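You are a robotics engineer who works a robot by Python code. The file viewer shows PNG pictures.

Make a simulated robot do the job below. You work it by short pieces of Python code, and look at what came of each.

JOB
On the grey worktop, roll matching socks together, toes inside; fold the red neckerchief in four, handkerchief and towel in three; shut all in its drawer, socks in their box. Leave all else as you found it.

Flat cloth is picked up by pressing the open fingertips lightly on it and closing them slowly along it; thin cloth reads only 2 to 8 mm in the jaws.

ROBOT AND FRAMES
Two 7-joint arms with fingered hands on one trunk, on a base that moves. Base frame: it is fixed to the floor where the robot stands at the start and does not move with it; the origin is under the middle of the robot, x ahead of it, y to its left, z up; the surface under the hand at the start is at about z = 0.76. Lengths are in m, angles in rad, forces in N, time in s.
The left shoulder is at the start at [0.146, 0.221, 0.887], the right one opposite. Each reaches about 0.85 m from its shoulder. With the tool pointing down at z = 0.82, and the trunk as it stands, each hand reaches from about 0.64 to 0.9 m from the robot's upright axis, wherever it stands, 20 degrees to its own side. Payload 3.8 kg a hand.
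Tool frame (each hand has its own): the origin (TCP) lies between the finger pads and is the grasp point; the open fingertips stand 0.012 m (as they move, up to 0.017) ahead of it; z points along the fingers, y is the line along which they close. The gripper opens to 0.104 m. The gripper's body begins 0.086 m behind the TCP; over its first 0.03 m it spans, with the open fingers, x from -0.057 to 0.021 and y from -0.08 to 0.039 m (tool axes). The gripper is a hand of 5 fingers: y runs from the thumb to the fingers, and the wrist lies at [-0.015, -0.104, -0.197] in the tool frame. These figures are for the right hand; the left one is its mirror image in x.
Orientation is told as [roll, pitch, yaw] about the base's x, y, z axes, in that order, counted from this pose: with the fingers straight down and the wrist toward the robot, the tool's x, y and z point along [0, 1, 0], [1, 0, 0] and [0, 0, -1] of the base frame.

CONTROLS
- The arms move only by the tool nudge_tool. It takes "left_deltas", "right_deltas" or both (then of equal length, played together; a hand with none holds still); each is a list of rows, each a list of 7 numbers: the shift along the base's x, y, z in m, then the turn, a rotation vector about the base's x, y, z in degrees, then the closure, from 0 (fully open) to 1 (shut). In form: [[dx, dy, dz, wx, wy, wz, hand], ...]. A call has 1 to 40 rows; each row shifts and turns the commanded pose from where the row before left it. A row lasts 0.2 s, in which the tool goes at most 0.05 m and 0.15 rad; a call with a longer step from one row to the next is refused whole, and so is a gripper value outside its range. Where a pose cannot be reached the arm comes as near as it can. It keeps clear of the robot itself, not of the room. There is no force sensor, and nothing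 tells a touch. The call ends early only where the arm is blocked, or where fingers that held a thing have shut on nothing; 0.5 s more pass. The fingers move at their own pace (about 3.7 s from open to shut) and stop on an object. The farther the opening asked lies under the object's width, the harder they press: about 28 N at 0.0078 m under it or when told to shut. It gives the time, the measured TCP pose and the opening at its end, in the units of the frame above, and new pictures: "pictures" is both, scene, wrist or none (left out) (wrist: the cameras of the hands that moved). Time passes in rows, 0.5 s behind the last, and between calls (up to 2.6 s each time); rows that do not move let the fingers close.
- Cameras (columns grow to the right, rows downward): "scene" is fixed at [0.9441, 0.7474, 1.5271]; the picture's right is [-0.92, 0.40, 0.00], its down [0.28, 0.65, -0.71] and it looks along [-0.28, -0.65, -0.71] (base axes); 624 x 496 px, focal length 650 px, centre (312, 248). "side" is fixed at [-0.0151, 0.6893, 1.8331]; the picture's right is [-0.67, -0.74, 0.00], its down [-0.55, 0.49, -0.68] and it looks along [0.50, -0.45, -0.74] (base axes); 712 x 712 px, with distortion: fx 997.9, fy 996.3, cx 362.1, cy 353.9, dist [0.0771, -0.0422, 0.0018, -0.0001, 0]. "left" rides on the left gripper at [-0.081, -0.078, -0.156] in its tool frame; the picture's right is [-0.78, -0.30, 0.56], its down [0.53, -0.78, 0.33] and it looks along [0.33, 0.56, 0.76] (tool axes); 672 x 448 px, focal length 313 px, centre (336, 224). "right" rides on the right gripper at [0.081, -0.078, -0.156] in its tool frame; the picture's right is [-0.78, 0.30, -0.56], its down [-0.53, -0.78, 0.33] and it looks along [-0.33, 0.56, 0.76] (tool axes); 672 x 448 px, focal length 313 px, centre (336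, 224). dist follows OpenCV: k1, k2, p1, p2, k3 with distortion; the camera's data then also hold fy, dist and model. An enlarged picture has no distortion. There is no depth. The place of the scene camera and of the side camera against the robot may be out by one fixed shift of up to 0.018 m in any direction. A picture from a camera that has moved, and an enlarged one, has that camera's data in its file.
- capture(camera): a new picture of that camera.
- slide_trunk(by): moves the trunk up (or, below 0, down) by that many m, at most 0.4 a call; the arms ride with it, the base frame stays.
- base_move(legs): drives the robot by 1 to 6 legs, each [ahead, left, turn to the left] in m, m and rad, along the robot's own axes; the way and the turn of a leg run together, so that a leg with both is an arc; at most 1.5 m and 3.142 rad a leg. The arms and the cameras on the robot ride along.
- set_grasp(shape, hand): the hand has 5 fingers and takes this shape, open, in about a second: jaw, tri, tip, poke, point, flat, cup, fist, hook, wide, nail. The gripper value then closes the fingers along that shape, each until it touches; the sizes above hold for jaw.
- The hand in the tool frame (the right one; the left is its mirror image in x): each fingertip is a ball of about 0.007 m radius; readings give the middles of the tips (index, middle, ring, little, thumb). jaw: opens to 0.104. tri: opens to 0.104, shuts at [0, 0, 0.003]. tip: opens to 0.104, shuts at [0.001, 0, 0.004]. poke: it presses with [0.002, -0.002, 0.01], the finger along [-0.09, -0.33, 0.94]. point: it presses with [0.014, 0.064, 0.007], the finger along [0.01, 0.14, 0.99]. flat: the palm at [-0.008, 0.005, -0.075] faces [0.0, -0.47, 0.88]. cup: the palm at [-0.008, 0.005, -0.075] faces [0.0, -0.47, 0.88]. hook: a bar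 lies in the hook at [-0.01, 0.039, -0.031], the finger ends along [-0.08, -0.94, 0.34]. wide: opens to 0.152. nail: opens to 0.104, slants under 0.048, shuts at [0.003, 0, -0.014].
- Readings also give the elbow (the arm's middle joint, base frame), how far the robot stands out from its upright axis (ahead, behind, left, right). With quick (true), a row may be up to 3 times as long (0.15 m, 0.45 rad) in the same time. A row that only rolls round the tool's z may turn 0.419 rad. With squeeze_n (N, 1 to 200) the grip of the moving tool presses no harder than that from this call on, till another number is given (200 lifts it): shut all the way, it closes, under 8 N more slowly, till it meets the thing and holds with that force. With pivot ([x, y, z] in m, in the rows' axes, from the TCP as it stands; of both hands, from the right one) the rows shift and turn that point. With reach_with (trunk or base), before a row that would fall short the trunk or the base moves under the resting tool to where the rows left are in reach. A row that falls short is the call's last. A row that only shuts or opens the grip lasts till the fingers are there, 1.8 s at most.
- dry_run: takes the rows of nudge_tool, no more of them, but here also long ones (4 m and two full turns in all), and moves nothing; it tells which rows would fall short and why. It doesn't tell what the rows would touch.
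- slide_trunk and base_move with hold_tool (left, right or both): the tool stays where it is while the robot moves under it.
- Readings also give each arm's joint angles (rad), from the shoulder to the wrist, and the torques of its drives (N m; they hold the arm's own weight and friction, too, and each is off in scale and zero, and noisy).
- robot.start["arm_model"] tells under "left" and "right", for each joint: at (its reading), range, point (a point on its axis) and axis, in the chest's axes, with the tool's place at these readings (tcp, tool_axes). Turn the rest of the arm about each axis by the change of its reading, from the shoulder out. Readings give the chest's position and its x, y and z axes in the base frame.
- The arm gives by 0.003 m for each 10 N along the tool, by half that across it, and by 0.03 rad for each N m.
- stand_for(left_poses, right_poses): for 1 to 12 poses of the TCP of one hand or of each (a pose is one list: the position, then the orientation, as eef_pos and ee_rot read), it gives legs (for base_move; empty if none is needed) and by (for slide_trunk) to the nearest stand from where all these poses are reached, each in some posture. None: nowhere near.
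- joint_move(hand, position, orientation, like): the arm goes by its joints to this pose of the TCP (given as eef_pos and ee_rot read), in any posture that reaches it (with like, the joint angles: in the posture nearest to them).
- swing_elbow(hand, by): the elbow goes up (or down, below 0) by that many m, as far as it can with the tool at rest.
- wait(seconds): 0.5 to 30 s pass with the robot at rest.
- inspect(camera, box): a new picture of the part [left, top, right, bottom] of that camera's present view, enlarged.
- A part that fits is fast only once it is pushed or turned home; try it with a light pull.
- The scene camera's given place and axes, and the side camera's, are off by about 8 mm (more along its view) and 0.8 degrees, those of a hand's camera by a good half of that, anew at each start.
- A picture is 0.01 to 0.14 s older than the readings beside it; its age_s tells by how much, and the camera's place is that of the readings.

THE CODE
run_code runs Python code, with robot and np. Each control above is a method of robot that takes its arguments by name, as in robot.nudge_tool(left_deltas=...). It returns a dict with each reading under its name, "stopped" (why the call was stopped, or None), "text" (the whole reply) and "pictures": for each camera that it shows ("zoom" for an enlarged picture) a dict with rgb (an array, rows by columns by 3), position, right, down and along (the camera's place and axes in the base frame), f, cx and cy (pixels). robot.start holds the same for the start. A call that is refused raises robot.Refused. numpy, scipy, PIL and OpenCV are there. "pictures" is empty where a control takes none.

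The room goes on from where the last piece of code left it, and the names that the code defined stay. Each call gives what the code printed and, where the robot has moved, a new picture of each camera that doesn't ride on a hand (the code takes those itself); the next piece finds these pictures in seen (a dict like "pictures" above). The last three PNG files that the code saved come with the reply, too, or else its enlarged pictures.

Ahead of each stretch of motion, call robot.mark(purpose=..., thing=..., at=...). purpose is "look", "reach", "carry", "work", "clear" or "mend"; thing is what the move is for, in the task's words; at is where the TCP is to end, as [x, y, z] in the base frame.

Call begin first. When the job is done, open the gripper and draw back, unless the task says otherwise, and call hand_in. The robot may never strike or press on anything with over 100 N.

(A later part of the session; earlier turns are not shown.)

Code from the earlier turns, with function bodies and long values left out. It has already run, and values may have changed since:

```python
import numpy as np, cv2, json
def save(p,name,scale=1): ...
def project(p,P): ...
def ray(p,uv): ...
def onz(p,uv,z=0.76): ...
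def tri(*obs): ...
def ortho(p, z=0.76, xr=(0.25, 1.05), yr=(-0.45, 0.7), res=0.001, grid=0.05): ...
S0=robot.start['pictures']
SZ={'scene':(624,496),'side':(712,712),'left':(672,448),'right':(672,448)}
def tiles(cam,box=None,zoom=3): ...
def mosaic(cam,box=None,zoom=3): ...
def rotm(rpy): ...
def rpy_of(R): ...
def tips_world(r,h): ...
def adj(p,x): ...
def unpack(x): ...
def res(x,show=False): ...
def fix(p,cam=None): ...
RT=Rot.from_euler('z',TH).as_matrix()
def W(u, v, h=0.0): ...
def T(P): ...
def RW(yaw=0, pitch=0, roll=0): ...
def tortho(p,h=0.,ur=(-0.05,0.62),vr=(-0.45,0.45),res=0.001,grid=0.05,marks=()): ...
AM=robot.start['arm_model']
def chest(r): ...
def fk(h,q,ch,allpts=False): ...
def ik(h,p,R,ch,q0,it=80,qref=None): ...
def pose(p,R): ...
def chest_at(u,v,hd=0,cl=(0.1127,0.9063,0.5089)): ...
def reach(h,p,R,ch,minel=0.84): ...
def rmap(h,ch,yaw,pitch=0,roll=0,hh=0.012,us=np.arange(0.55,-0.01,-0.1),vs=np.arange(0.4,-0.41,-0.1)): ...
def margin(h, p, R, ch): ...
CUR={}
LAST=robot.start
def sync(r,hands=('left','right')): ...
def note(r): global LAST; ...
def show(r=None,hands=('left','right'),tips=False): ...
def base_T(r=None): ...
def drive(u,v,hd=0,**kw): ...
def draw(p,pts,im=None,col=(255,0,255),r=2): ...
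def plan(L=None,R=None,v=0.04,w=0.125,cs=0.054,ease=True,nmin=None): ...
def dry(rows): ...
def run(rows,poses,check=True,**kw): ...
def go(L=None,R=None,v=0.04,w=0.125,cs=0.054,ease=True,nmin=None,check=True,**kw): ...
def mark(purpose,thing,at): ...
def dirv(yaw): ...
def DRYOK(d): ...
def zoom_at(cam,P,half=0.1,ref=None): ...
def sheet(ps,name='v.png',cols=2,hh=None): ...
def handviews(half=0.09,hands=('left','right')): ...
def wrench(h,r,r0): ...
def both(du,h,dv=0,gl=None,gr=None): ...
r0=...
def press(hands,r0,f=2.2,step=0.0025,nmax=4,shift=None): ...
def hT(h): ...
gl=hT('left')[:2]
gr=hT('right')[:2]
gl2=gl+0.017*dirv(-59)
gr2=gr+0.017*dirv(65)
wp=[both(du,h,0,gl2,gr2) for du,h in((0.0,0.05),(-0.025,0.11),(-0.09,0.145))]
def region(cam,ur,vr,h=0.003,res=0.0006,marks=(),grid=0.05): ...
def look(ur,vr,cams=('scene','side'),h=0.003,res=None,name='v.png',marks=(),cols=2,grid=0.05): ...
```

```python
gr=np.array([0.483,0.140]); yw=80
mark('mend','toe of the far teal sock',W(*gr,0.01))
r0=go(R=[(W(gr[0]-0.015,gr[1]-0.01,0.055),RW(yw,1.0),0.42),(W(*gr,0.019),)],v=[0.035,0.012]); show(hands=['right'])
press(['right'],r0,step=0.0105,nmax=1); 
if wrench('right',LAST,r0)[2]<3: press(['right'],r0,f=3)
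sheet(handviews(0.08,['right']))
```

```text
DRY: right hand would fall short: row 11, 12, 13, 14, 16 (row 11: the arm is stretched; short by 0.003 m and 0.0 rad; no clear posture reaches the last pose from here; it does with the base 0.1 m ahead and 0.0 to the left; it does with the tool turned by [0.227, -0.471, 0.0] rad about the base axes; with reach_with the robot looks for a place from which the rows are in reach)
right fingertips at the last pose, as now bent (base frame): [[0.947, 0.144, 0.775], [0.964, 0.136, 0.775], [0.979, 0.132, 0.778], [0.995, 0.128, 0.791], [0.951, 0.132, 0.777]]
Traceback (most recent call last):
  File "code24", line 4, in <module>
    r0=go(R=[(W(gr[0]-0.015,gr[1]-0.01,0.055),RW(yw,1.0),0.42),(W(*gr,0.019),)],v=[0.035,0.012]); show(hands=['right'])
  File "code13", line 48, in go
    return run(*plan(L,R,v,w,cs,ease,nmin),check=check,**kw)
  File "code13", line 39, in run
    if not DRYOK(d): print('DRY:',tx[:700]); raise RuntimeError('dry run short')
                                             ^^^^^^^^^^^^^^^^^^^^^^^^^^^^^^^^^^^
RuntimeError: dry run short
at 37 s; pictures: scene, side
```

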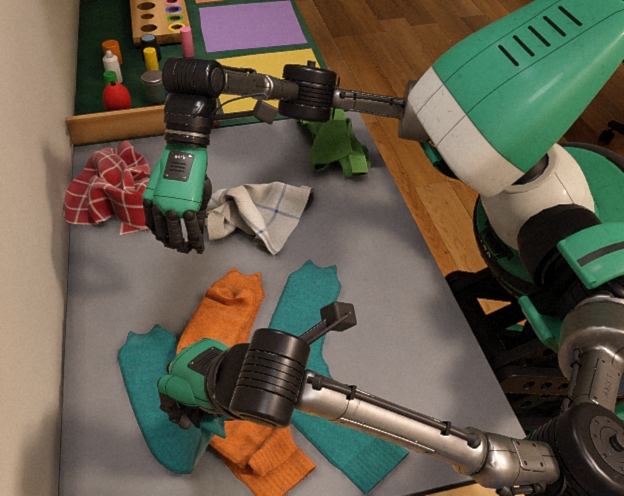

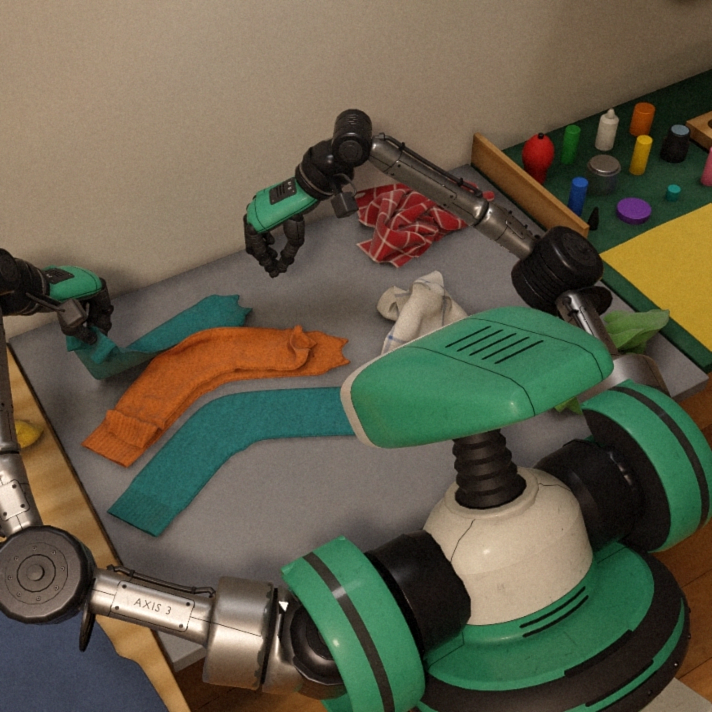

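```python
def ext(h,p,R):
    q,e=ik(h,p,R,chest(LAST),LAST[h+'_joint angles']); return round(q[3],2),round(e,4)
gr=np.array([0.481,0.138])
for yw,ro in((80,-8),(70,-5),(70,-8),(65,-5),(65,-8),(70,-11)): print(yw,ro,ext('right',W(*gr,0.01),RW(yw,1,ro)))
yw=70
r0=go(R=[(W(gr[0]-0.015,gr[1]-0.01,0.055),RW(yw,1.0,-8),0.42),(W(*gr,0.019),)],v=[0.035,0.012]); show(hands=['right'])
press(['right'],r0,step=0.0095,nmax=1); 
if wrench('right',LAST,r0)[2]<3: press(['right'],r0,f=3)
show(hands=['right'],tips=True)
sheet(handviews(0.08,['right']))
```

```text
80 -8 (np.float64(0.49), np.float64(0.0001))
70 -5 (np.float64(0.61), np.float64(0.0003))
70 -8 (np.float64(0.72), np.float64(0.0001))
65 -5 (np.float64(0.7), np.float64(0.0001))
65 -8 (np.float64(0.79), np.float64(0.0001))
70 -11 (np.float64(0.81), np.float64(0.0001))
t 43.8 stopped None
r T [0.4797 0.1383 0.0191] err [-1.2  0.6  0.1] rot 0.2 w 0.0589 c 0.42 q [ 2.08  0.02 -1.18  0.73  1.52 -1.19 -0.61] tq [20.9, 0.61, 5.21, 2.26, 0.27, 0.64, -0.07] elbow [ 0.16 -0.14  0.14]
{'right': (np.float64(0.0095), 0.0133, np.float64(5.3))}
t 44.5 stopped None
r T [0.4795 0.1394 0.0133] err [-1.2  1.7  3.8] rot 0.3 w 0.0593 c 0.42 q [ 2.06  0.02 -1.18  0.73  1.51 -1.18 -0.61] tq [18.16, 0.05, 3.51, 1.35, 0.02, 0.34, -0.15] elbow [ 0.16 -0.14  0.14]
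   tips [[0.0059, 0.0376, 0.0038], [-0.0112, 0.0366, 0.0041], [-0.0279, 0.0383, -0.0006], [-0.0418, 0.0392, -0.0113], [-0.0002, -0.0381, 0.0025]] low [0.0025 0.0046 0.0117 0.0243 0.0031]
at 45 s; pictures: scene, side, v.png
```

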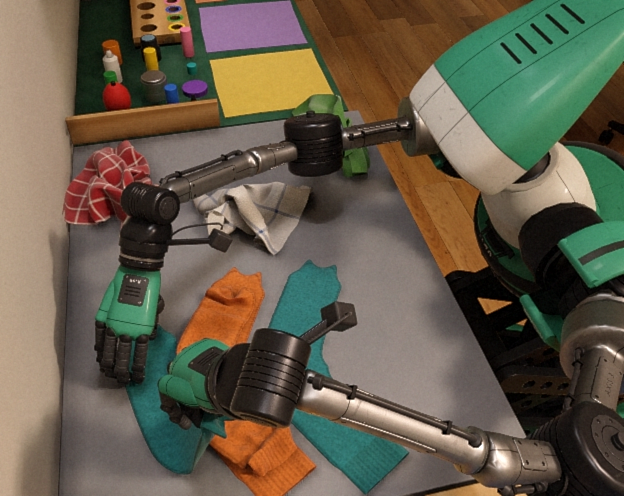

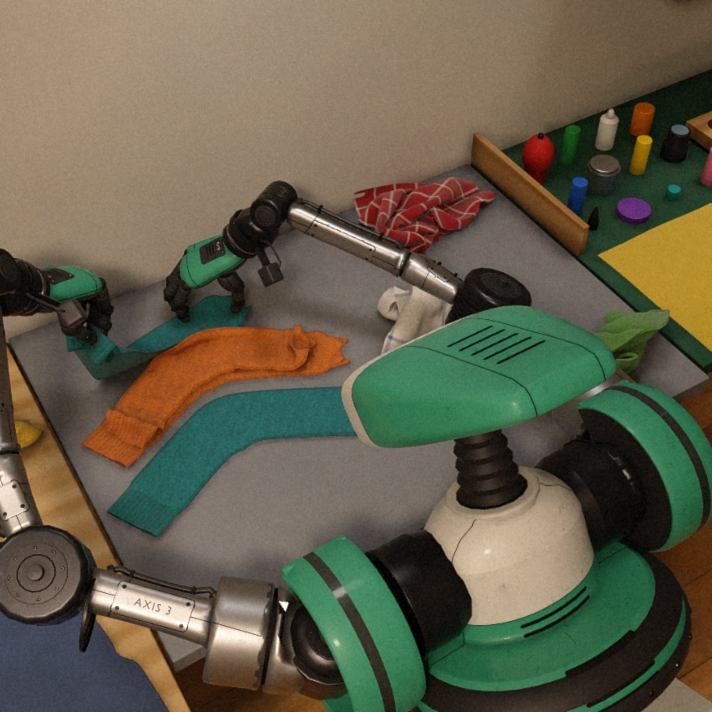

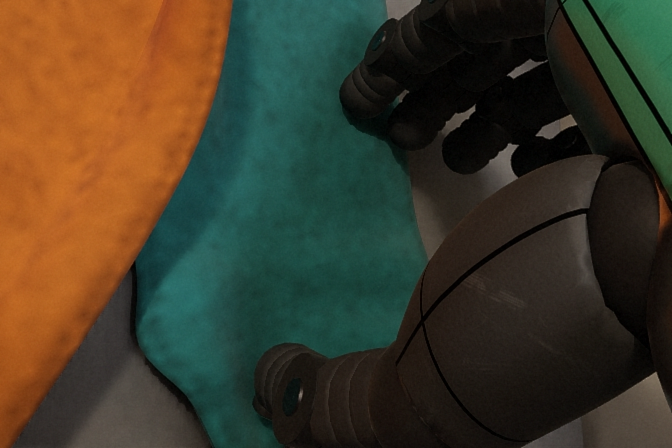

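```python
r=go(R=[(None,None,0.93),(None,None,1.0)],cs=0.04,check=False)
show(hands=['right'],tips=True)
sheet(handviews(0.08,['right'])+[zoom_at('scene',W(0.48,0.14,0.01),0.1)])
```

```text
t 52.0 stopped None
r T [0.4796 0.1389 0.0135] err [-1.2  1.2  4. ] rot 0.5 w 0.0053 c 1.00 q [ 2.06  0.03 -1.18  0.74  1.51 -1.18 -0.61] tq [17.28, -0.04, 3.27, 1.4, -0.11, 0.04, -0.14] elbow [ 0.16 -0.14  0.14]
   tips [[0.0151, 0.0077, 0.0032], [-0.0121, 0.0089, 0.0026], [-0.0277, 0.0052, 0.0001], [-0.0429, 0.0073, -0.0119], [0.0013, -0.0014, -0.0009]] low [0.0014 0.0059 0.0104 0.0245 0.0072]
at 53 s; pictures: scene, side, v.png
```

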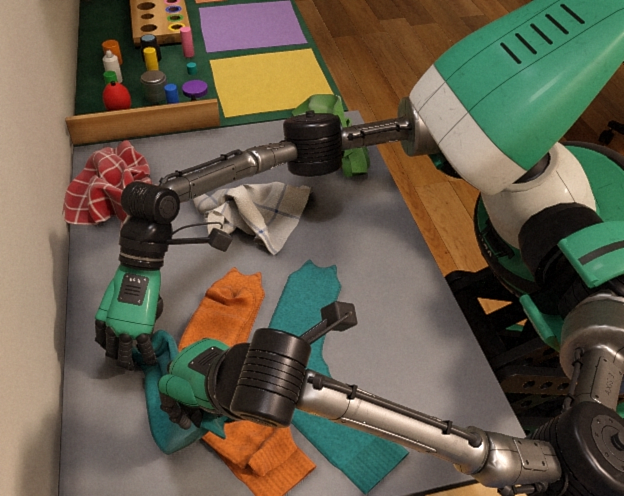

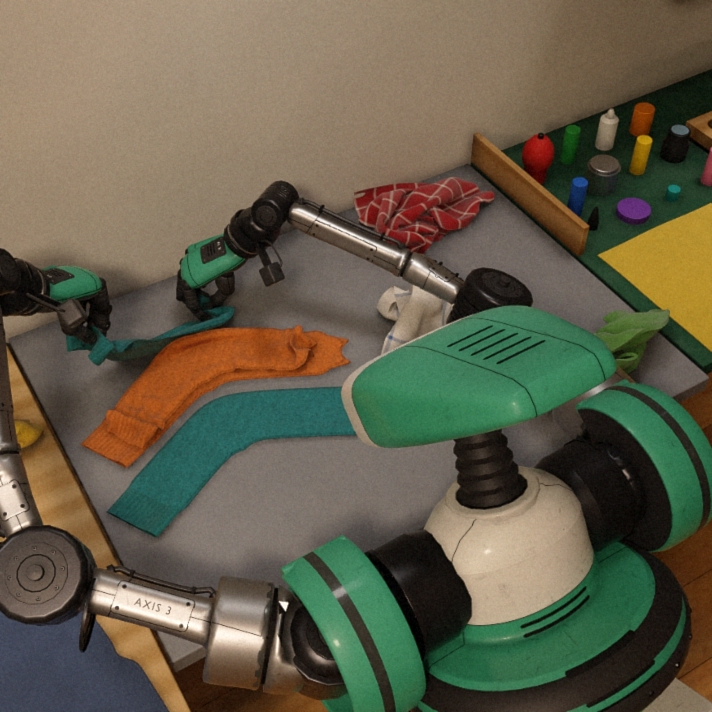

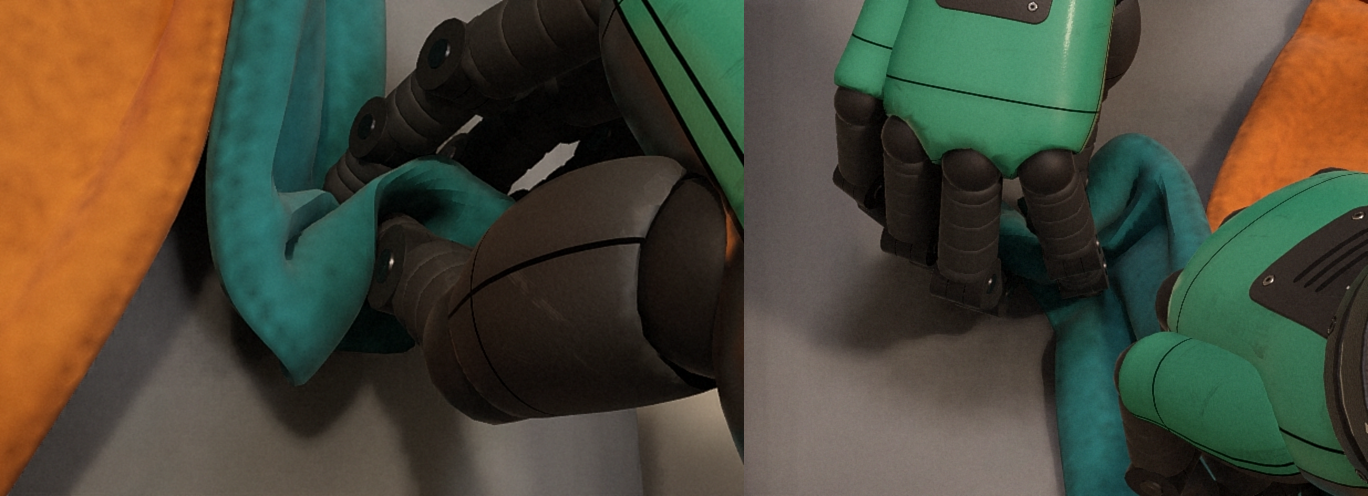

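```python
mark('carry','far teal sock onto the near teal sock',W(0.247,0.076,0.016))
r=go(L=[(W(0.405,0.336,0.14),),(W(0.41,0.337,0.145),),(W(0.33,0.337,0.15),)],
     R=[(W(0.478,0.125,0.06),RW(62,1,-6)),(W(0.445,0.088,0.135),RW(45,1,-2)),(W(0.35,0.08,0.15),RW(38,1,0))],v=0.03); show()
sheet([zoom_at('scene',W(0.33,0.19,0.1),0.25),zoom_at('side',W(0.33,0.19,0.1),0.25)],hh=500)
```

```text
t 55.1 stopped None
l T [0.3291 0.3372 0.1512] err [-0.9  0.4  1.2] rot 0.1 w 0.0015 c 1.00 q [ 2.34  1.09 -1.29  1.49  2.02 -1.52 -0.51] tq [14.25, -2.73, 7.64, -1.66, 0.27, 0.46, 0.06] elbow [0.02 0.53 0.18]
r T [0.349  0.0804 0.1513] err [-0.9  0.5  1.3] rot 0.5 w 0.0011 c 1.00 q [ 2.27  0.44 -1.18  1.55  1.42 -1.46  0.47] tq [16.07, 0.17, 7.25, -0.91, -0.35, 0.56, -0.06] elbow [ 0.14 -0.26  0.19]
at 55 s; pictures: scene, side, v.png
```

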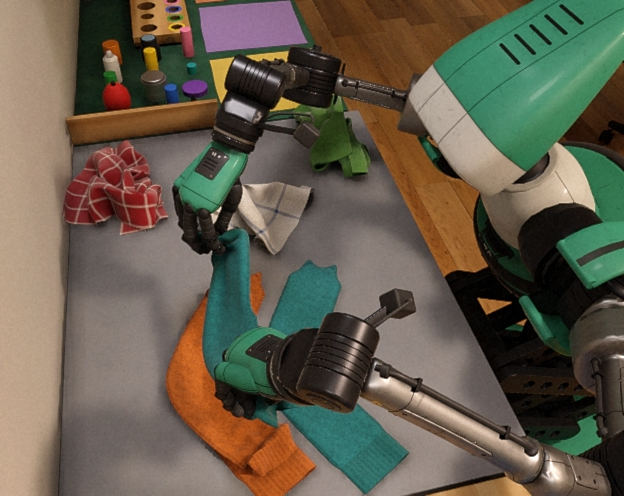

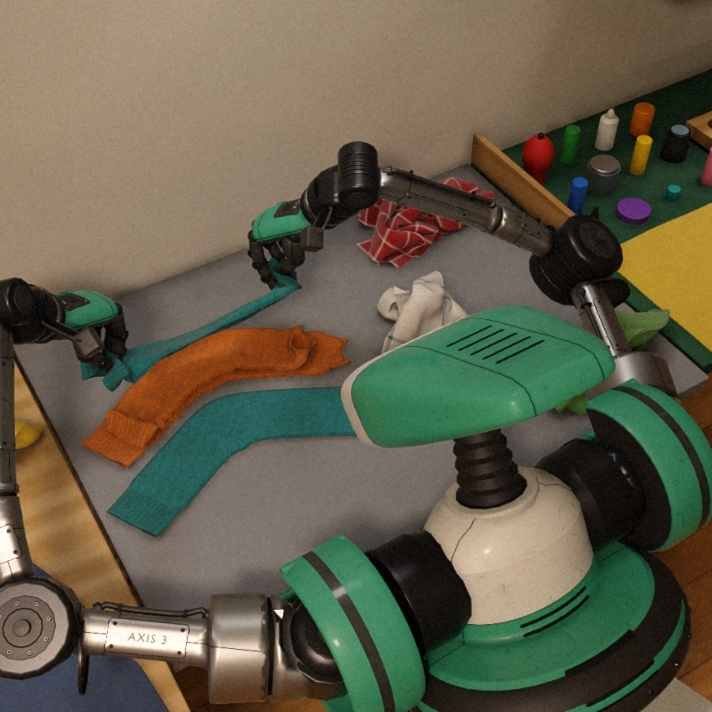

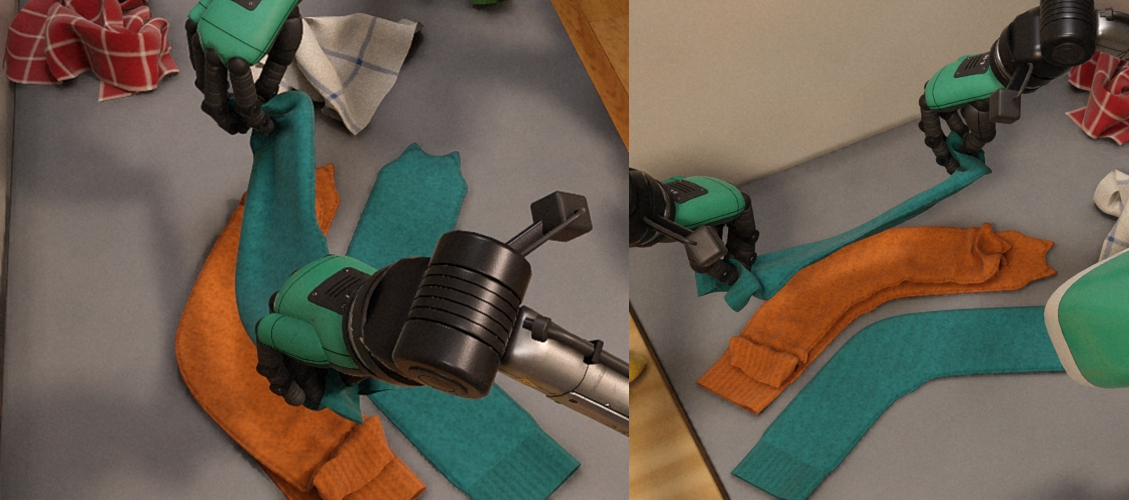

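```python
fl=np.array([0.220,0.337]); fr=np.array([0.238,0.076])
seq=((0.035,0.115),(0.022,0.06),(0.002,0.028),(0,0.0165))
r=go(L=[(W(fl[0]+du,fl[1],h),) for du,h in seq],R=[(W(fr[0]+du,fr[1],h),) for du,h in seq],v=[0.03,0.025,0.02,0.008]); show()
sheet([zoom_at('scene',W(0.25,0.19,0.0),0.23),zoom_at('side',W(0.25,0.19,0.0),0.23)],hh=500)
```

```text
t 58.1 stopped None
l T [0.2189 0.337  0.0178] err [-1.1  0.2  1.3] rot 0.3 w 0.0015 c 1.00 q [ 2.09  1.6  -1.32  2.12  2.03 -1.2  -0.53] tq [8.65, -0.9, 7.96, -1.67, 0.15, 0.44, 0.1] elbow [-0.11  0.58  0.14]
r T [0.2367 0.0764 0.0176] err [-1.2  0.7  1.1] rot 0.1 w 0.0011 c 1.00 q [ 2.05  0.68 -1.28  2.18  1.22 -1.36  0.85] tq [13.62, 0.48, 7.11, -0.83, -0.48, 0.34, -0.1] elbow [ 0.12 -0.32  0.13]
at 58 s; pictures: scene, side, v.png
```

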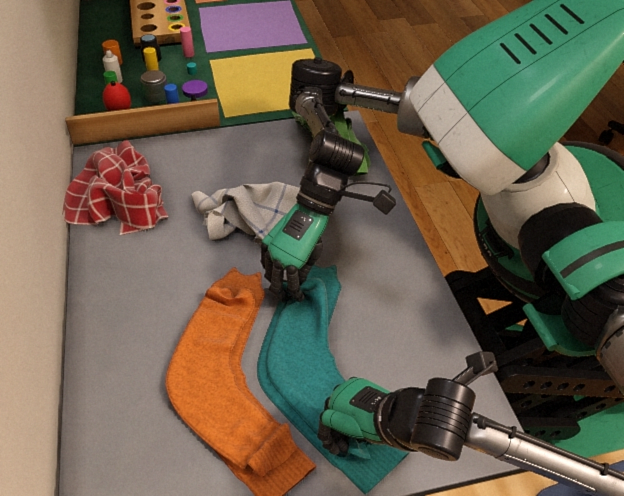

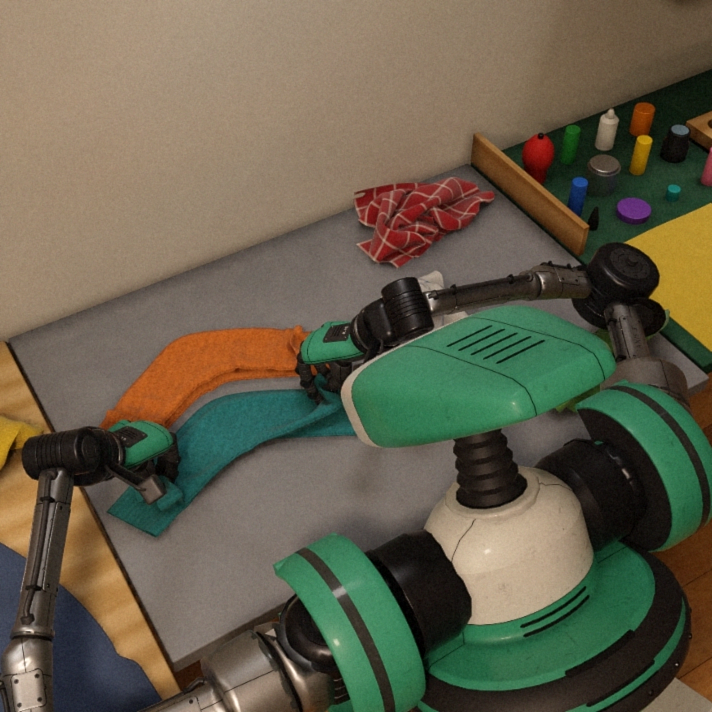

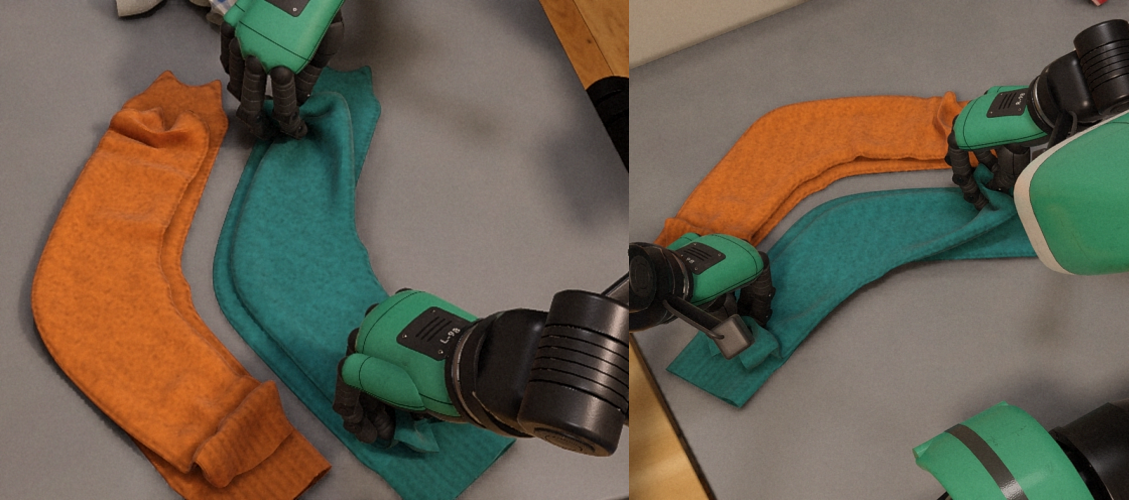

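```python
mark('clear','teal socks',W(0.2,0.03,0.07))
r=go(L=[(W(*fl,0.0150),RW(-59,10),0.9),(W(*(fl-0.022*dirv(-59)),0.0145),RW(-59,4),0.5),(W(*(fl-0.03*dirv(-59)),0.05),None,0.45),(W(0.17,0.40,0.10),RW(-50,0),0.45)],
     R=[(W(*fr,0.0150),RW(40,10),0.9),(W(*(fr-0.026*dirv(55)),0.0145),RW(48,4),0.42),(W(*(fr-0.035*dirv(55)),0.05),RW(55,2),0.38),(W(0.195,0.03,0.075),RW(65,1),0.36)],v=[0.01,0.02,0.02,0.035],cs=0.045); show()
look((0.1,0.48),(-0.05,0.43),cams=('scene','right'))
sheet(handviews(0.14),'v2.png')
```

```text
t 62.3 stopped None
l T [0.1687 0.4002 0.1011] err [-1.2  0.4  1.1] rot 0.2 w 0.0566 c 0.45 q [ 2.31  1.74 -1.23  2.09  2.12 -1.48 -0.41] tq [5.64, -3.03, 7.08, -2.38, 0.11, 0.54, 0.05] elbow [-0.16  0.58  0.13]
r T [0.1937 0.0299 0.0761] err [-1.3  0.2  1.1] rot 0.4 w 0.065 c 0.36 q [ 2.07  0.87 -1.09  2.2   1.7  -1.31  0.25] tq [12.81, -0.09, 6.36, -1.99, -0.2, 0.63, -0.05] elbow [ 0.08 -0.36  0.14]
at 62 s; pictures: scene, side, v.png, v2.png
```

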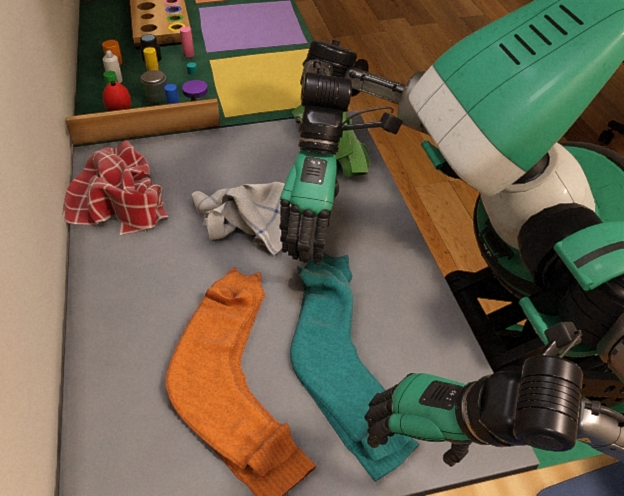

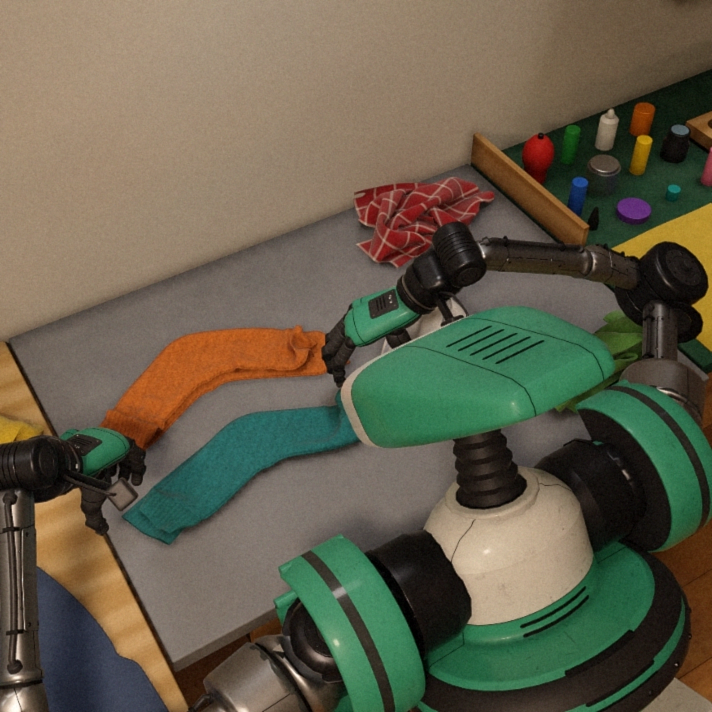

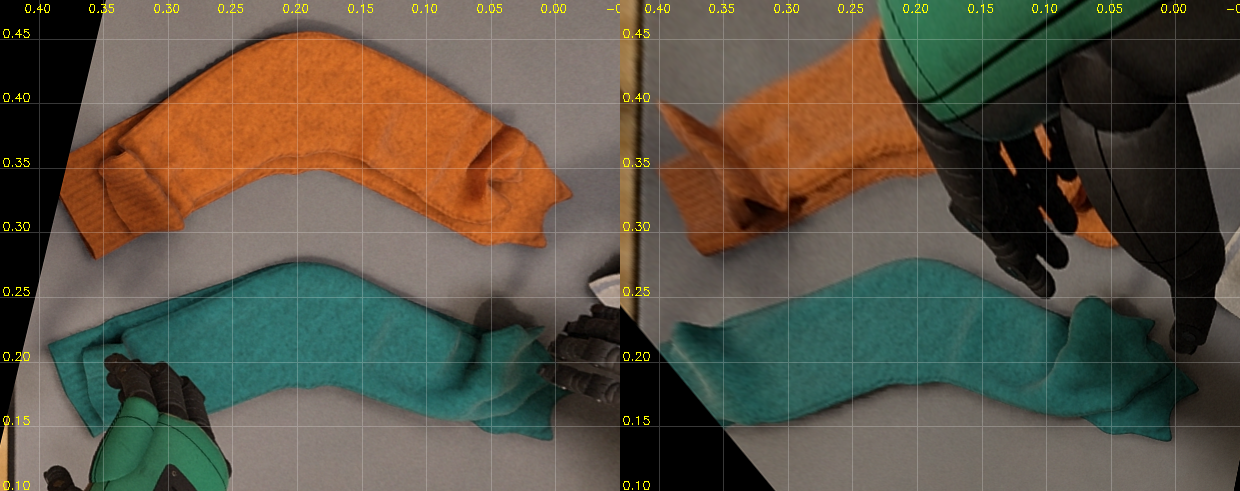

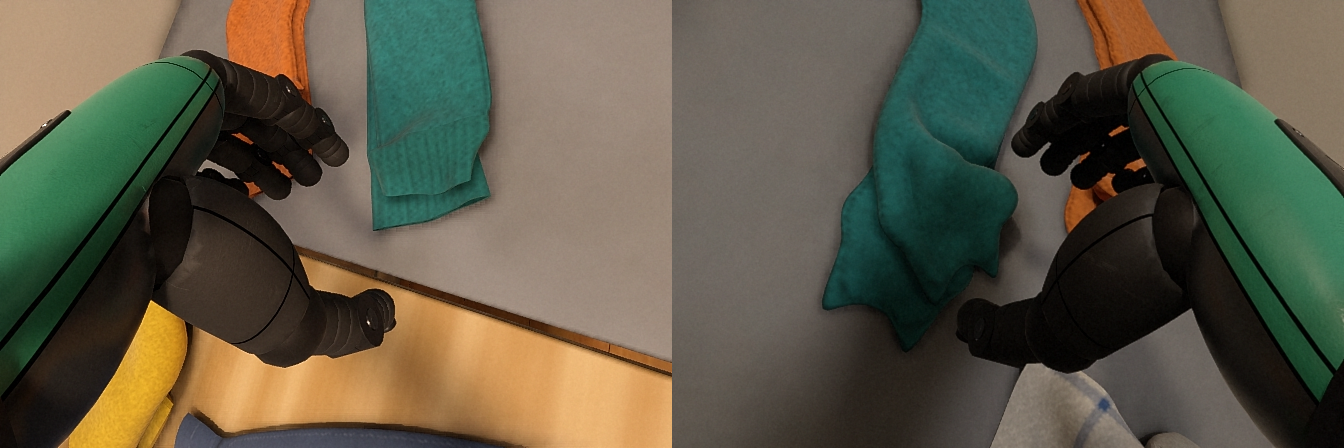

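```python
def feas(h,seq,q=None):
    ch=chest(LAST); q=np.array(LAST[h+'_joint angles']) if q is None else q; lo,hi=np.array(AM[h]['range']).T
    for lab,p,R in seq:
        q,e=ik(h,p,R,ch,q); pts=fk(h,q,ch,True)[2]
        print(lab,'e %.4f'%e,'margin %.2f'%min((q-lo).min(),(hi-q).min()),q.round(2),'elb',T(pts[3]).round(2),'wr',T(pts[5]).round(2))
feas('left',[((u,v,y,p),W(u,v,0.025),RW(y,p)) for u,v,y in((0.185,0.06,-108),(0.215,0.19,-90),(0.18,0.33,-76)) for p in(-40,0,45)])
feas('left',[((u,v,y,p),W(u,v,0.025),RW(y,p)) for u,v,y in((0.33,0.05,-115),(0.39,0.19,-90),(0.33,0.33,-62)) for p in(-40,0,45)])
```

```text
(0.185, 0.06, -108, -40) e 0.0002 margin 0.27 [ 2.3   0.27 -1.46  1.8   1.81 -1.74 -0.34] elb [0.15 0.34 0.2 ] wr [0.18 0.01 0.24]
(0.185, 0.06, -108, 0) e 0.0001 margin 0.56 [ 1.99  0.67 -1.2   1.95  1.99 -1.35 -0.59] elb [0.11 0.44 0.12] wr [0.23 0.15 0.22]
(0.185, 0.06, -108, 45) e 0.0000 margin 0.37 [ 1.44  0.87 -0.94  1.94  2.49 -1.05 -1.2 ] elb [0.04 0.49 0.02] wr [0.27 0.26 0.09]
(0.215, 0.19, -90, -40) e 0.0000 margin 0.18 [ 2.23  0.66 -1.4   1.92  1.76 -1.83 -0.29] elb [0.11 0.44 0.17] wr [0.23 0.14 0.24]
(0.215, 0.19, -90, 0) e 0.0003 margin 0.47 [ 1.95  1.09 -1.14  2.05  2.03 -1.34 -0.61] elb [0.02 0.53 0.12] wr [0.23 0.29 0.22]
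(0.215, 0.19, -90, 45) e 0.0001 margin 0.03 [ 1.43  1.36 -0.98  2.01  2.83 -0.98 -1.46] elb [-0.06  0.56  0.09] wr [0.23 0.4  0.09]
(0.18, 0.33, -76, -40) e 0.0000 margin 0.03 [ 1.96  1.11 -1.08  2.11  1.71 -1.98 -0.32] elb [0.02 0.53 0.12] wr [0.21 0.29 0.24]
(0.18, 0.33, -76, 0) e 0.0000 margin 0.37 [ 1.72  1.61 -0.93  2.14  2.19 -1.34 -0.78] elb [-0.12  0.58  0.14] wr [0.17 0.43 0.22]
(0.18, 0.33, -76, 45) e 0.0001 margin 0.03 [ 2.56  1.88 -2.07  2.03  2.83 -1.16 -1.48] elb [-0.19  0.57  0.09] wr [0.14 0.54 0.09]
(0.33, 0.05, -115, -40) e 0.0002 margin 0.26 [ 2.29  0.08 -1.52  1.18  1.7  -1.75 -0.9 ] elb [0.15 0.28 0.19] wr [0.32 0.   0.24]
(0.33, 0.05, -115, 0) e 0.0001 margin 0.43 [ 2.06  0.32 -1.24  1.18  2.01 -1.58 -1.09] elb [0.15 0.35 0.13] wr [0.39 0.14 0.22]
(0.33, 0.05, -115, 45) e 0.0002 margin 0.41 [ 1.71  0.37 -0.96  1.02  2.45 -1.55 -1.38] elb [0.13 0.37 0.04] wr [0.43 0.24 0.09]
(0.39, 0.19, -90, -40) e 0.0000 margin 0.24 [ 2.28  0.3  -1.55  1.04  1.66 -1.77 -0.83] elb [0.15 0.34 0.19] wr [0.4  0.14 0.24]
(0.39, 0.19, -90, 0) e 0.0002 margin 0.52 [ 2.07  0.63 -1.26  1.2   1.99 -1.49 -0.97] elb [0.12 0.43 0.14] wr [0.4  0.29 0.22]
(0.39, 0.19, -90, 45) e 0.0000 margin 0.33 [ 1.65  0.74 -0.94  1.15  2.53 -1.33 -1.37] elb [0.08 0.46 0.05] wr [0.4  0.4  0.09]
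(0.33, 0.33, -62, -40) e 0.0000 margin 0.17 [ 2.25  0.77 -1.49  1.41  1.64 -1.83 -0.44] elb [0.09 0.47 0.17] wr [0.37 0.3  0.24]
(0.33, 0.33, -62, 0) e 0.0000 margin 0.70 [ 2.04  1.19 -1.26  1.67  1.95 -1.31 -0.61] elb [-0.    0.54  0.13] wr [0.29 0.43 0.22]
(0.33, 0.33, -62, 45) e 0.0002 margin 0.03 [ 1.07  1.43 -0.58  1.72  2.83 -0.87 -1.45] elb [-0.08  0.57  0.09] wr [0.24 0.53 0.09]
at 62 s; pictures: none, as the robot has not moved
```

```python
g=np.array([0.185,0.060]); yw=-108
mark('reach','toes of the teal socks',W(*g,0.015))
r0=go(L=[(W(0.19,0.2,0.085),RW(-85,0),0.36),(W(g[0],g[1]+0.003,0.05),RW(yw,1.4)),(W(*g,0.026),)],
      R=[(W(0.19,-0.13,0.12),RW(65,5),0.36),(W(0.19,-0.19,0.125),RW(65,10)),(None,)],v=[0.04,0.035,0.012]); show()
press(['left'],r0,step=0.0115,nmax=1)
if wrench('left',LAST,r0)[2]<2: press(['left'],r0,f=2)
def mon(P,half=0.09,cams=('left','right','scene'),name='v.png'): sheet([zoom_at(c,P,half) for c in cams],name,cols=3,hh=400)
mon(W(*g,0.01))
```

```text
t 65.3 stopped None
l T [0.1842 0.06   0.0279] err [-0.8  0.2  1.9] rot 0.2 w 0.0646 c 0.36 q [ 2.15  0.71 -1.37  1.96  2.11 -1.24 -0.66] tq [14.49, -0.84, 7.97, -2.1, 0.21, 0.61, -0.01] elbow [0.1  0.45 0.15]
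r T [ 0.1888 -0.1898  0.1263] err [-1.1  0.4  1.3] rot 0.2 w 0.065 c 0.36 q [ 1.92  1.61 -0.86  2.09  2.29 -1.33 -0.51] tq [7.12, 1.35, 6.08, -2.05, 0.38, 0.75, -0.07] elbow [-0.11 -0.45  0.15]
{'left': (np.float64(0.0145), 0.0162, np.float64(-0.1))}
{'left': (np.float64(0.012), 0.0145, np.float64(1.7))}
{'left': (np.float64(0.0095), 0.014, np.float64(5.5))}
at 67 s; pictures: scene, side, v.png
```

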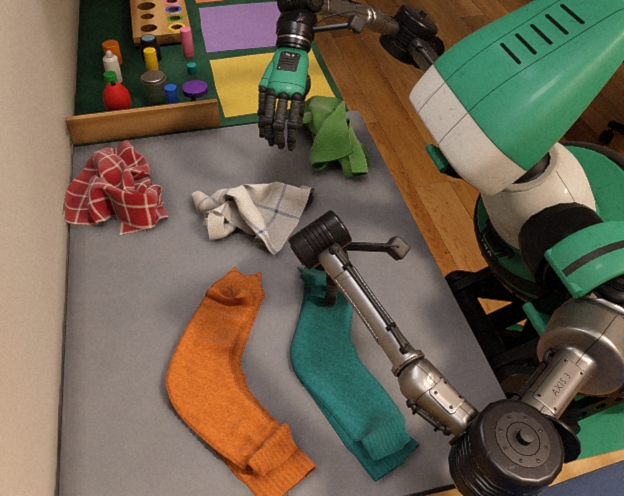

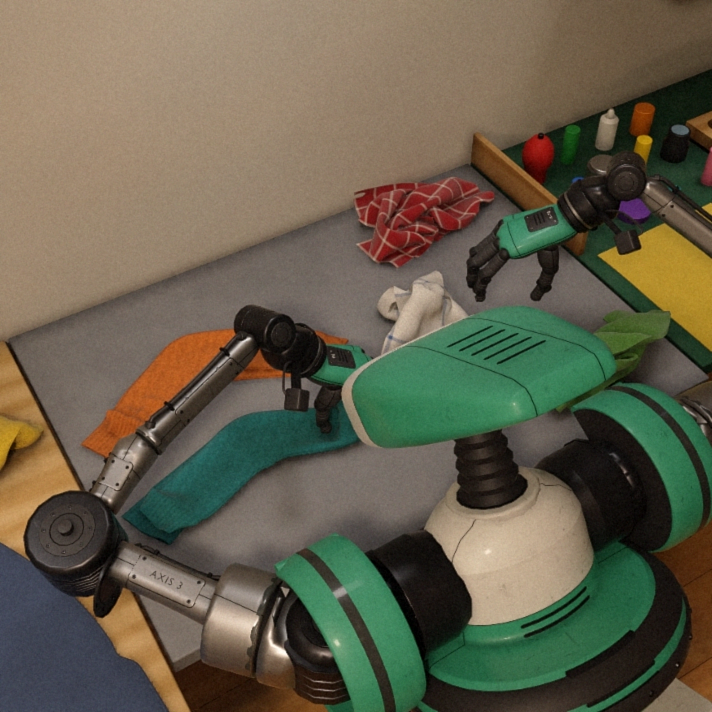

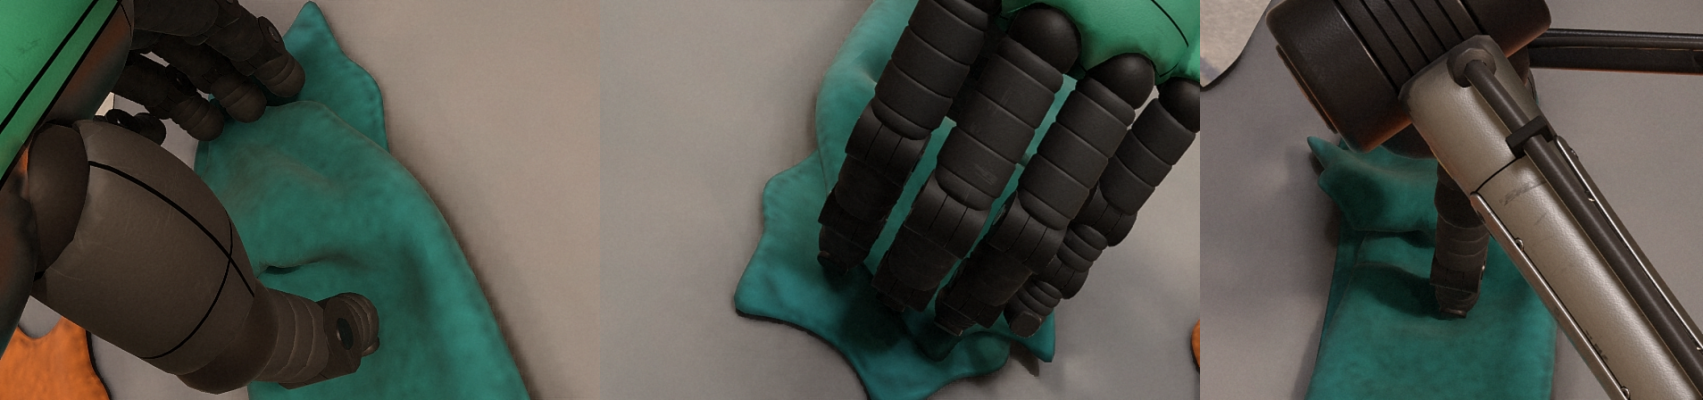

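```python
mark('work','roll the teal socks from the toes',W(0.18,0.36,0.03))
fw=dirv(yw+180)
g2=g+0.028*fw
r=go(L=[(W(*g2,0.011),None,0.9),(None,None,1.0)],cs=0.045,check=False,squeeze_n=12); show(hands=['left'],tips=True)
mon(W(*g2,0.01))
```

```text
t 70.9 stopped None
l T [0.1926 0.0865 0.0132] err [-1.   0.1  2.2] rot 0.2 w 0.0152 c 1.00 q [ 2.11  0.79 -1.38  1.97  2.12 -1.24 -0.74] tq [14.47, -0.5, 7.74, -1.48, 0.17, 0.31, 0.06] elbow [0.09 0.47 0.14]
   tips [[-0.005, 0.0137, 0.0041], [0.0102, 0.015, 0.0023], [0.0279, 0.0118, 0.0006], [0.0435, 0.0146, -0.0116], [-0.0017, -0.005, -0.0006]] low [0.0025 0.0043 0.0059 0.0182 0.0067]
at 71 s; pictures: scene, side, v.png
```

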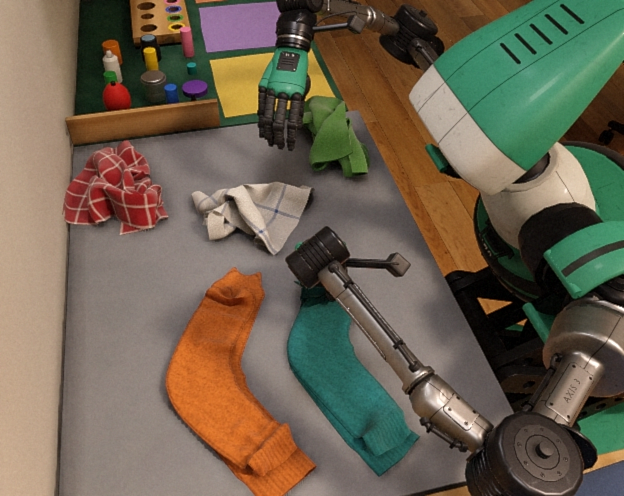

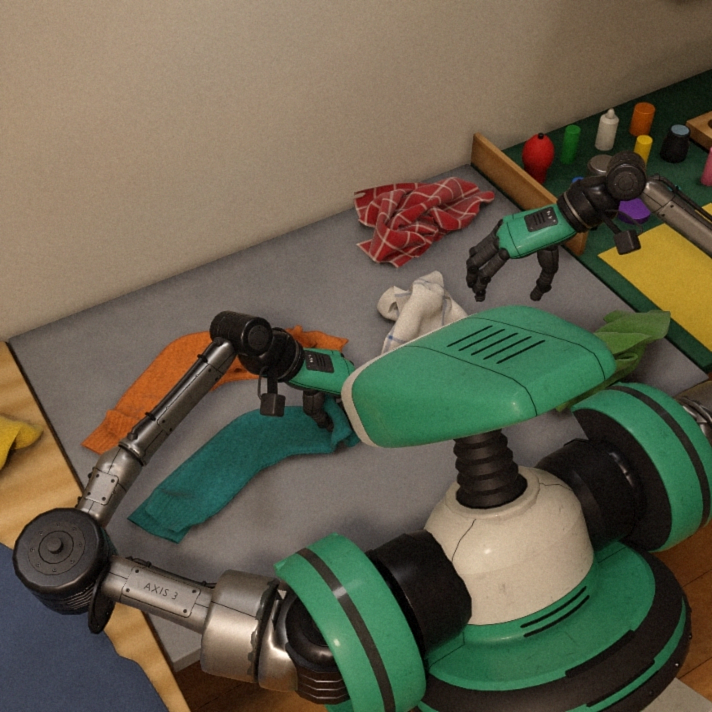

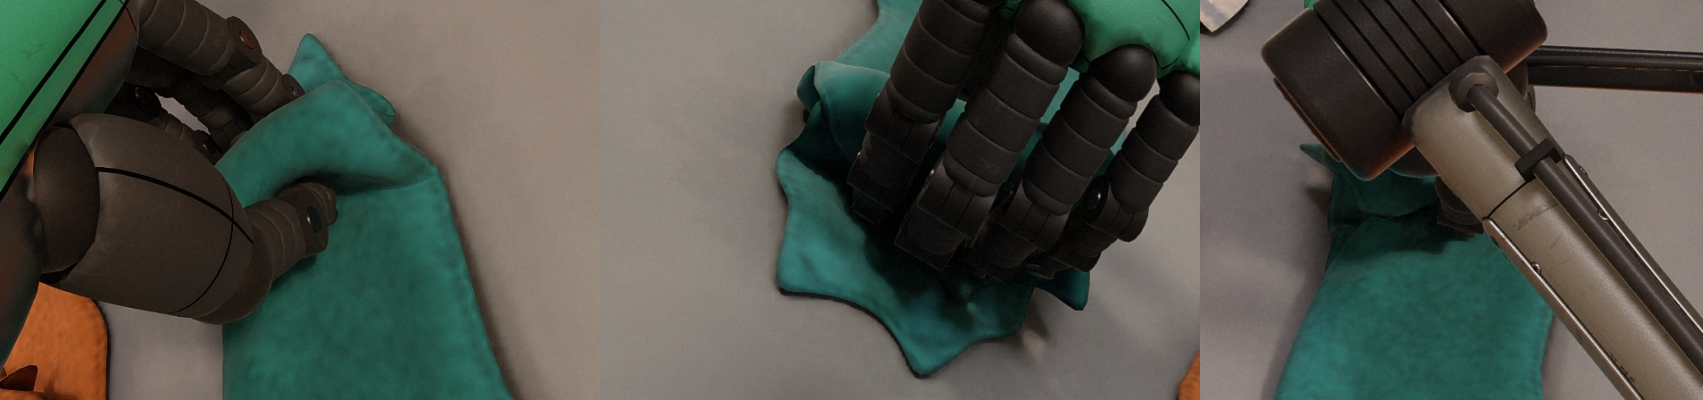

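```python
def A(g,s,h,p,c=None,y=None):
    y=yw if y is None else y
    return (W(*(g+s*dirv(y+180)),h),RW(y,p),c)
r=go(L=[A(g2,0.0,0.04,14),A(g2,0.022,0.042,28),A(g2,0.042,0.026,38)],v=0.015); show(hands=['left'])
mon(W(*g2,0.02),0.1)
```

```text
t 72.7 stopped None
l T [0.2063 0.1268 0.0275] err [-0.3  0.3  1.5] rot 0.2 w 0.0148 c 1.00 q [ 1.7   1.04 -1.15  1.87  2.64 -1.17 -1.3 ] tq [14.35, 1.13, 8.01, -0.17, 0.6, 0.11, 0.11] elbow [0.03 0.52 0.08]
at 73 s; pictures: scene, side, v.png
```

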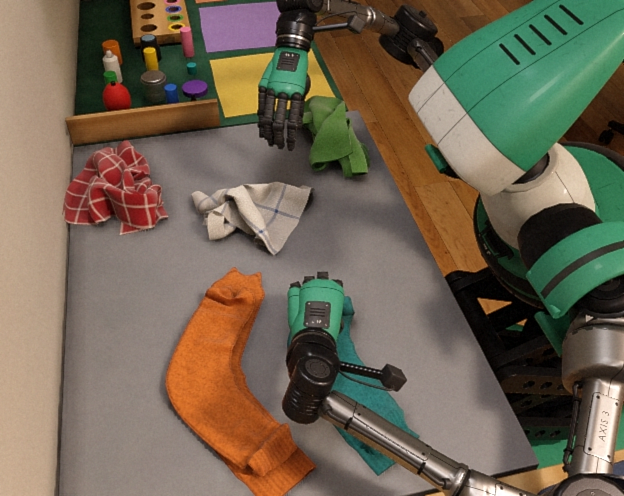

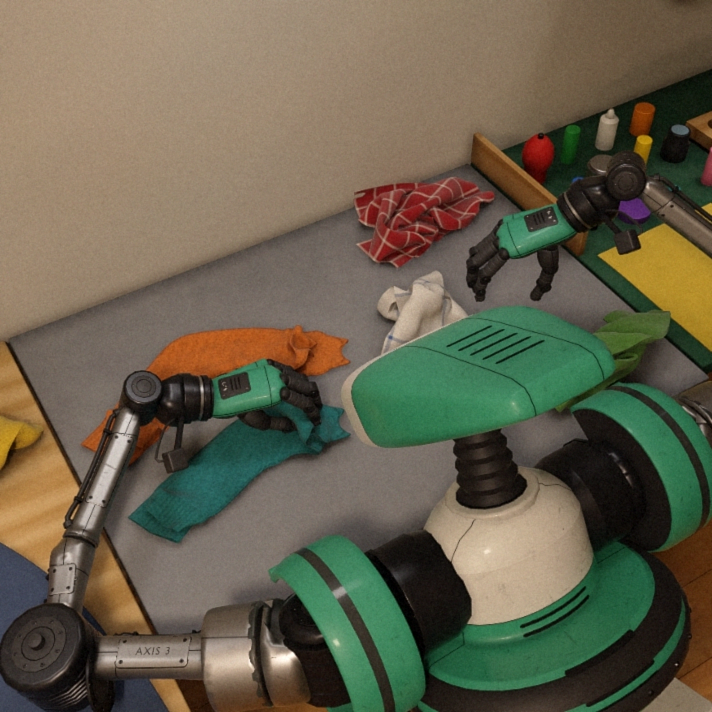

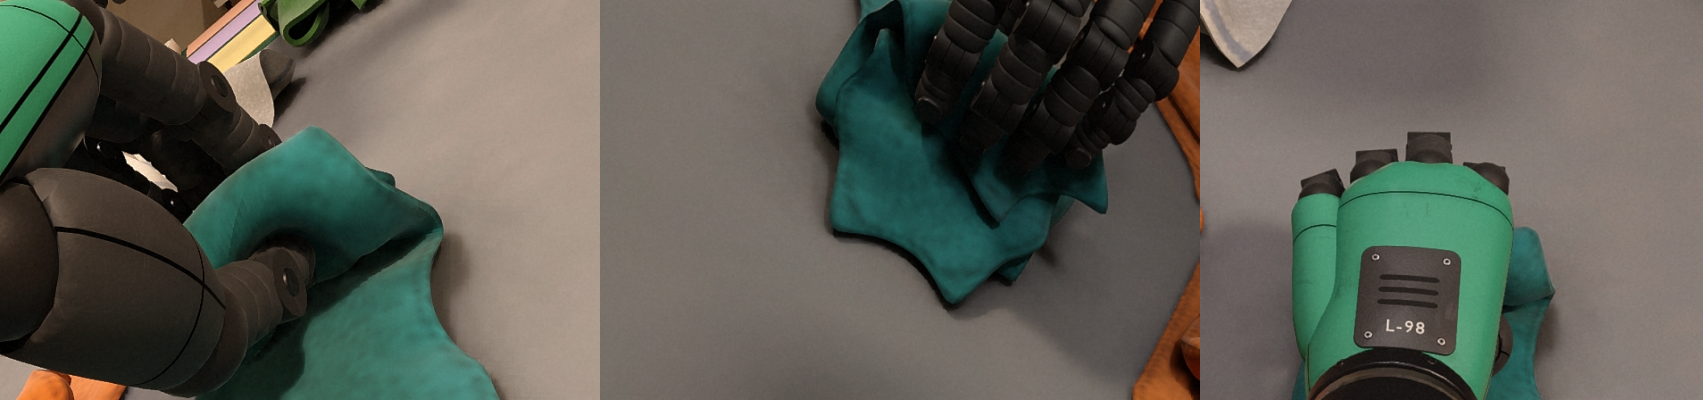

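```python
def TP(o,y,F,Th,c=None,lat=0.):
    """pose from the finger and thumb tip centres (s along the rolling way from o, h); y = hand yaw"""
    F=np.array(F,float);Th=np.array(Th,float); d=F-Th; p=np.arctan2(d[1],-d[0]); w=np.linalg.norm(d)-0.015
    m=(F+Th)/2+0.0035*np.array([np.sin(p),np.cos(p)])
    xy=o+m[0]*dirv(y+180)+lat*dirv(y+90)
    return (W(*xy,m[1]-0.0013),RW(y,np.degrees(p)),float(np.clip(1-w/0.104,0,1)) if c is None else c)
def tipsT(h='left'): return T(tips_world(LAST,h))
o=g2.copy(); print([((t[:2]-o)@dirv(yw+180),t[2]) for t in tipsT().round(4)])
r=go(L=[TP(o,yw,(0.030,0.032),(0.066,0.018)),TP(o,yw,(0.028,0.034),(0.088,0.022)),TP(o,yw,(0.005,0.06),(0.08,0.06))],v=0.02); show(hands=['left'])
mon(W(*(g2+0.02*fw),0.02),0.1)
look((0.1,0.32),(0.0,0.25),cams=('left','right'),name='v2.png',h=0.008,res=0.0005)
```

```text
[(np.float64(0.028943668805541566), np.float64(0.0334)), (np.float64(0.02935137058344445), np.float64(0.0345)), (np.float64(0.033180475266692856), np.float64(0.0338)), (np.float64(0.039636835389496125), np.float64(0.0453)), (np.float64(0.04639479214534784), np.float64(0.0249))]
t 75.8 stopped None
l T [0.2057 0.1269 0.064 ] err [-1.1  0.1  1.8] rot 0.2 w 0.0578 c 0.42 q [ 2.14  0.83 -1.26  1.89  2.18 -1.43 -0.75] tq [14.4, 0.19, 8.26, -2.11, 0.35, 0.53, 0.05] elbow [0.08 0.48 0.15]
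at 76 s; pictures: scene, side, v.png, v2.png
```

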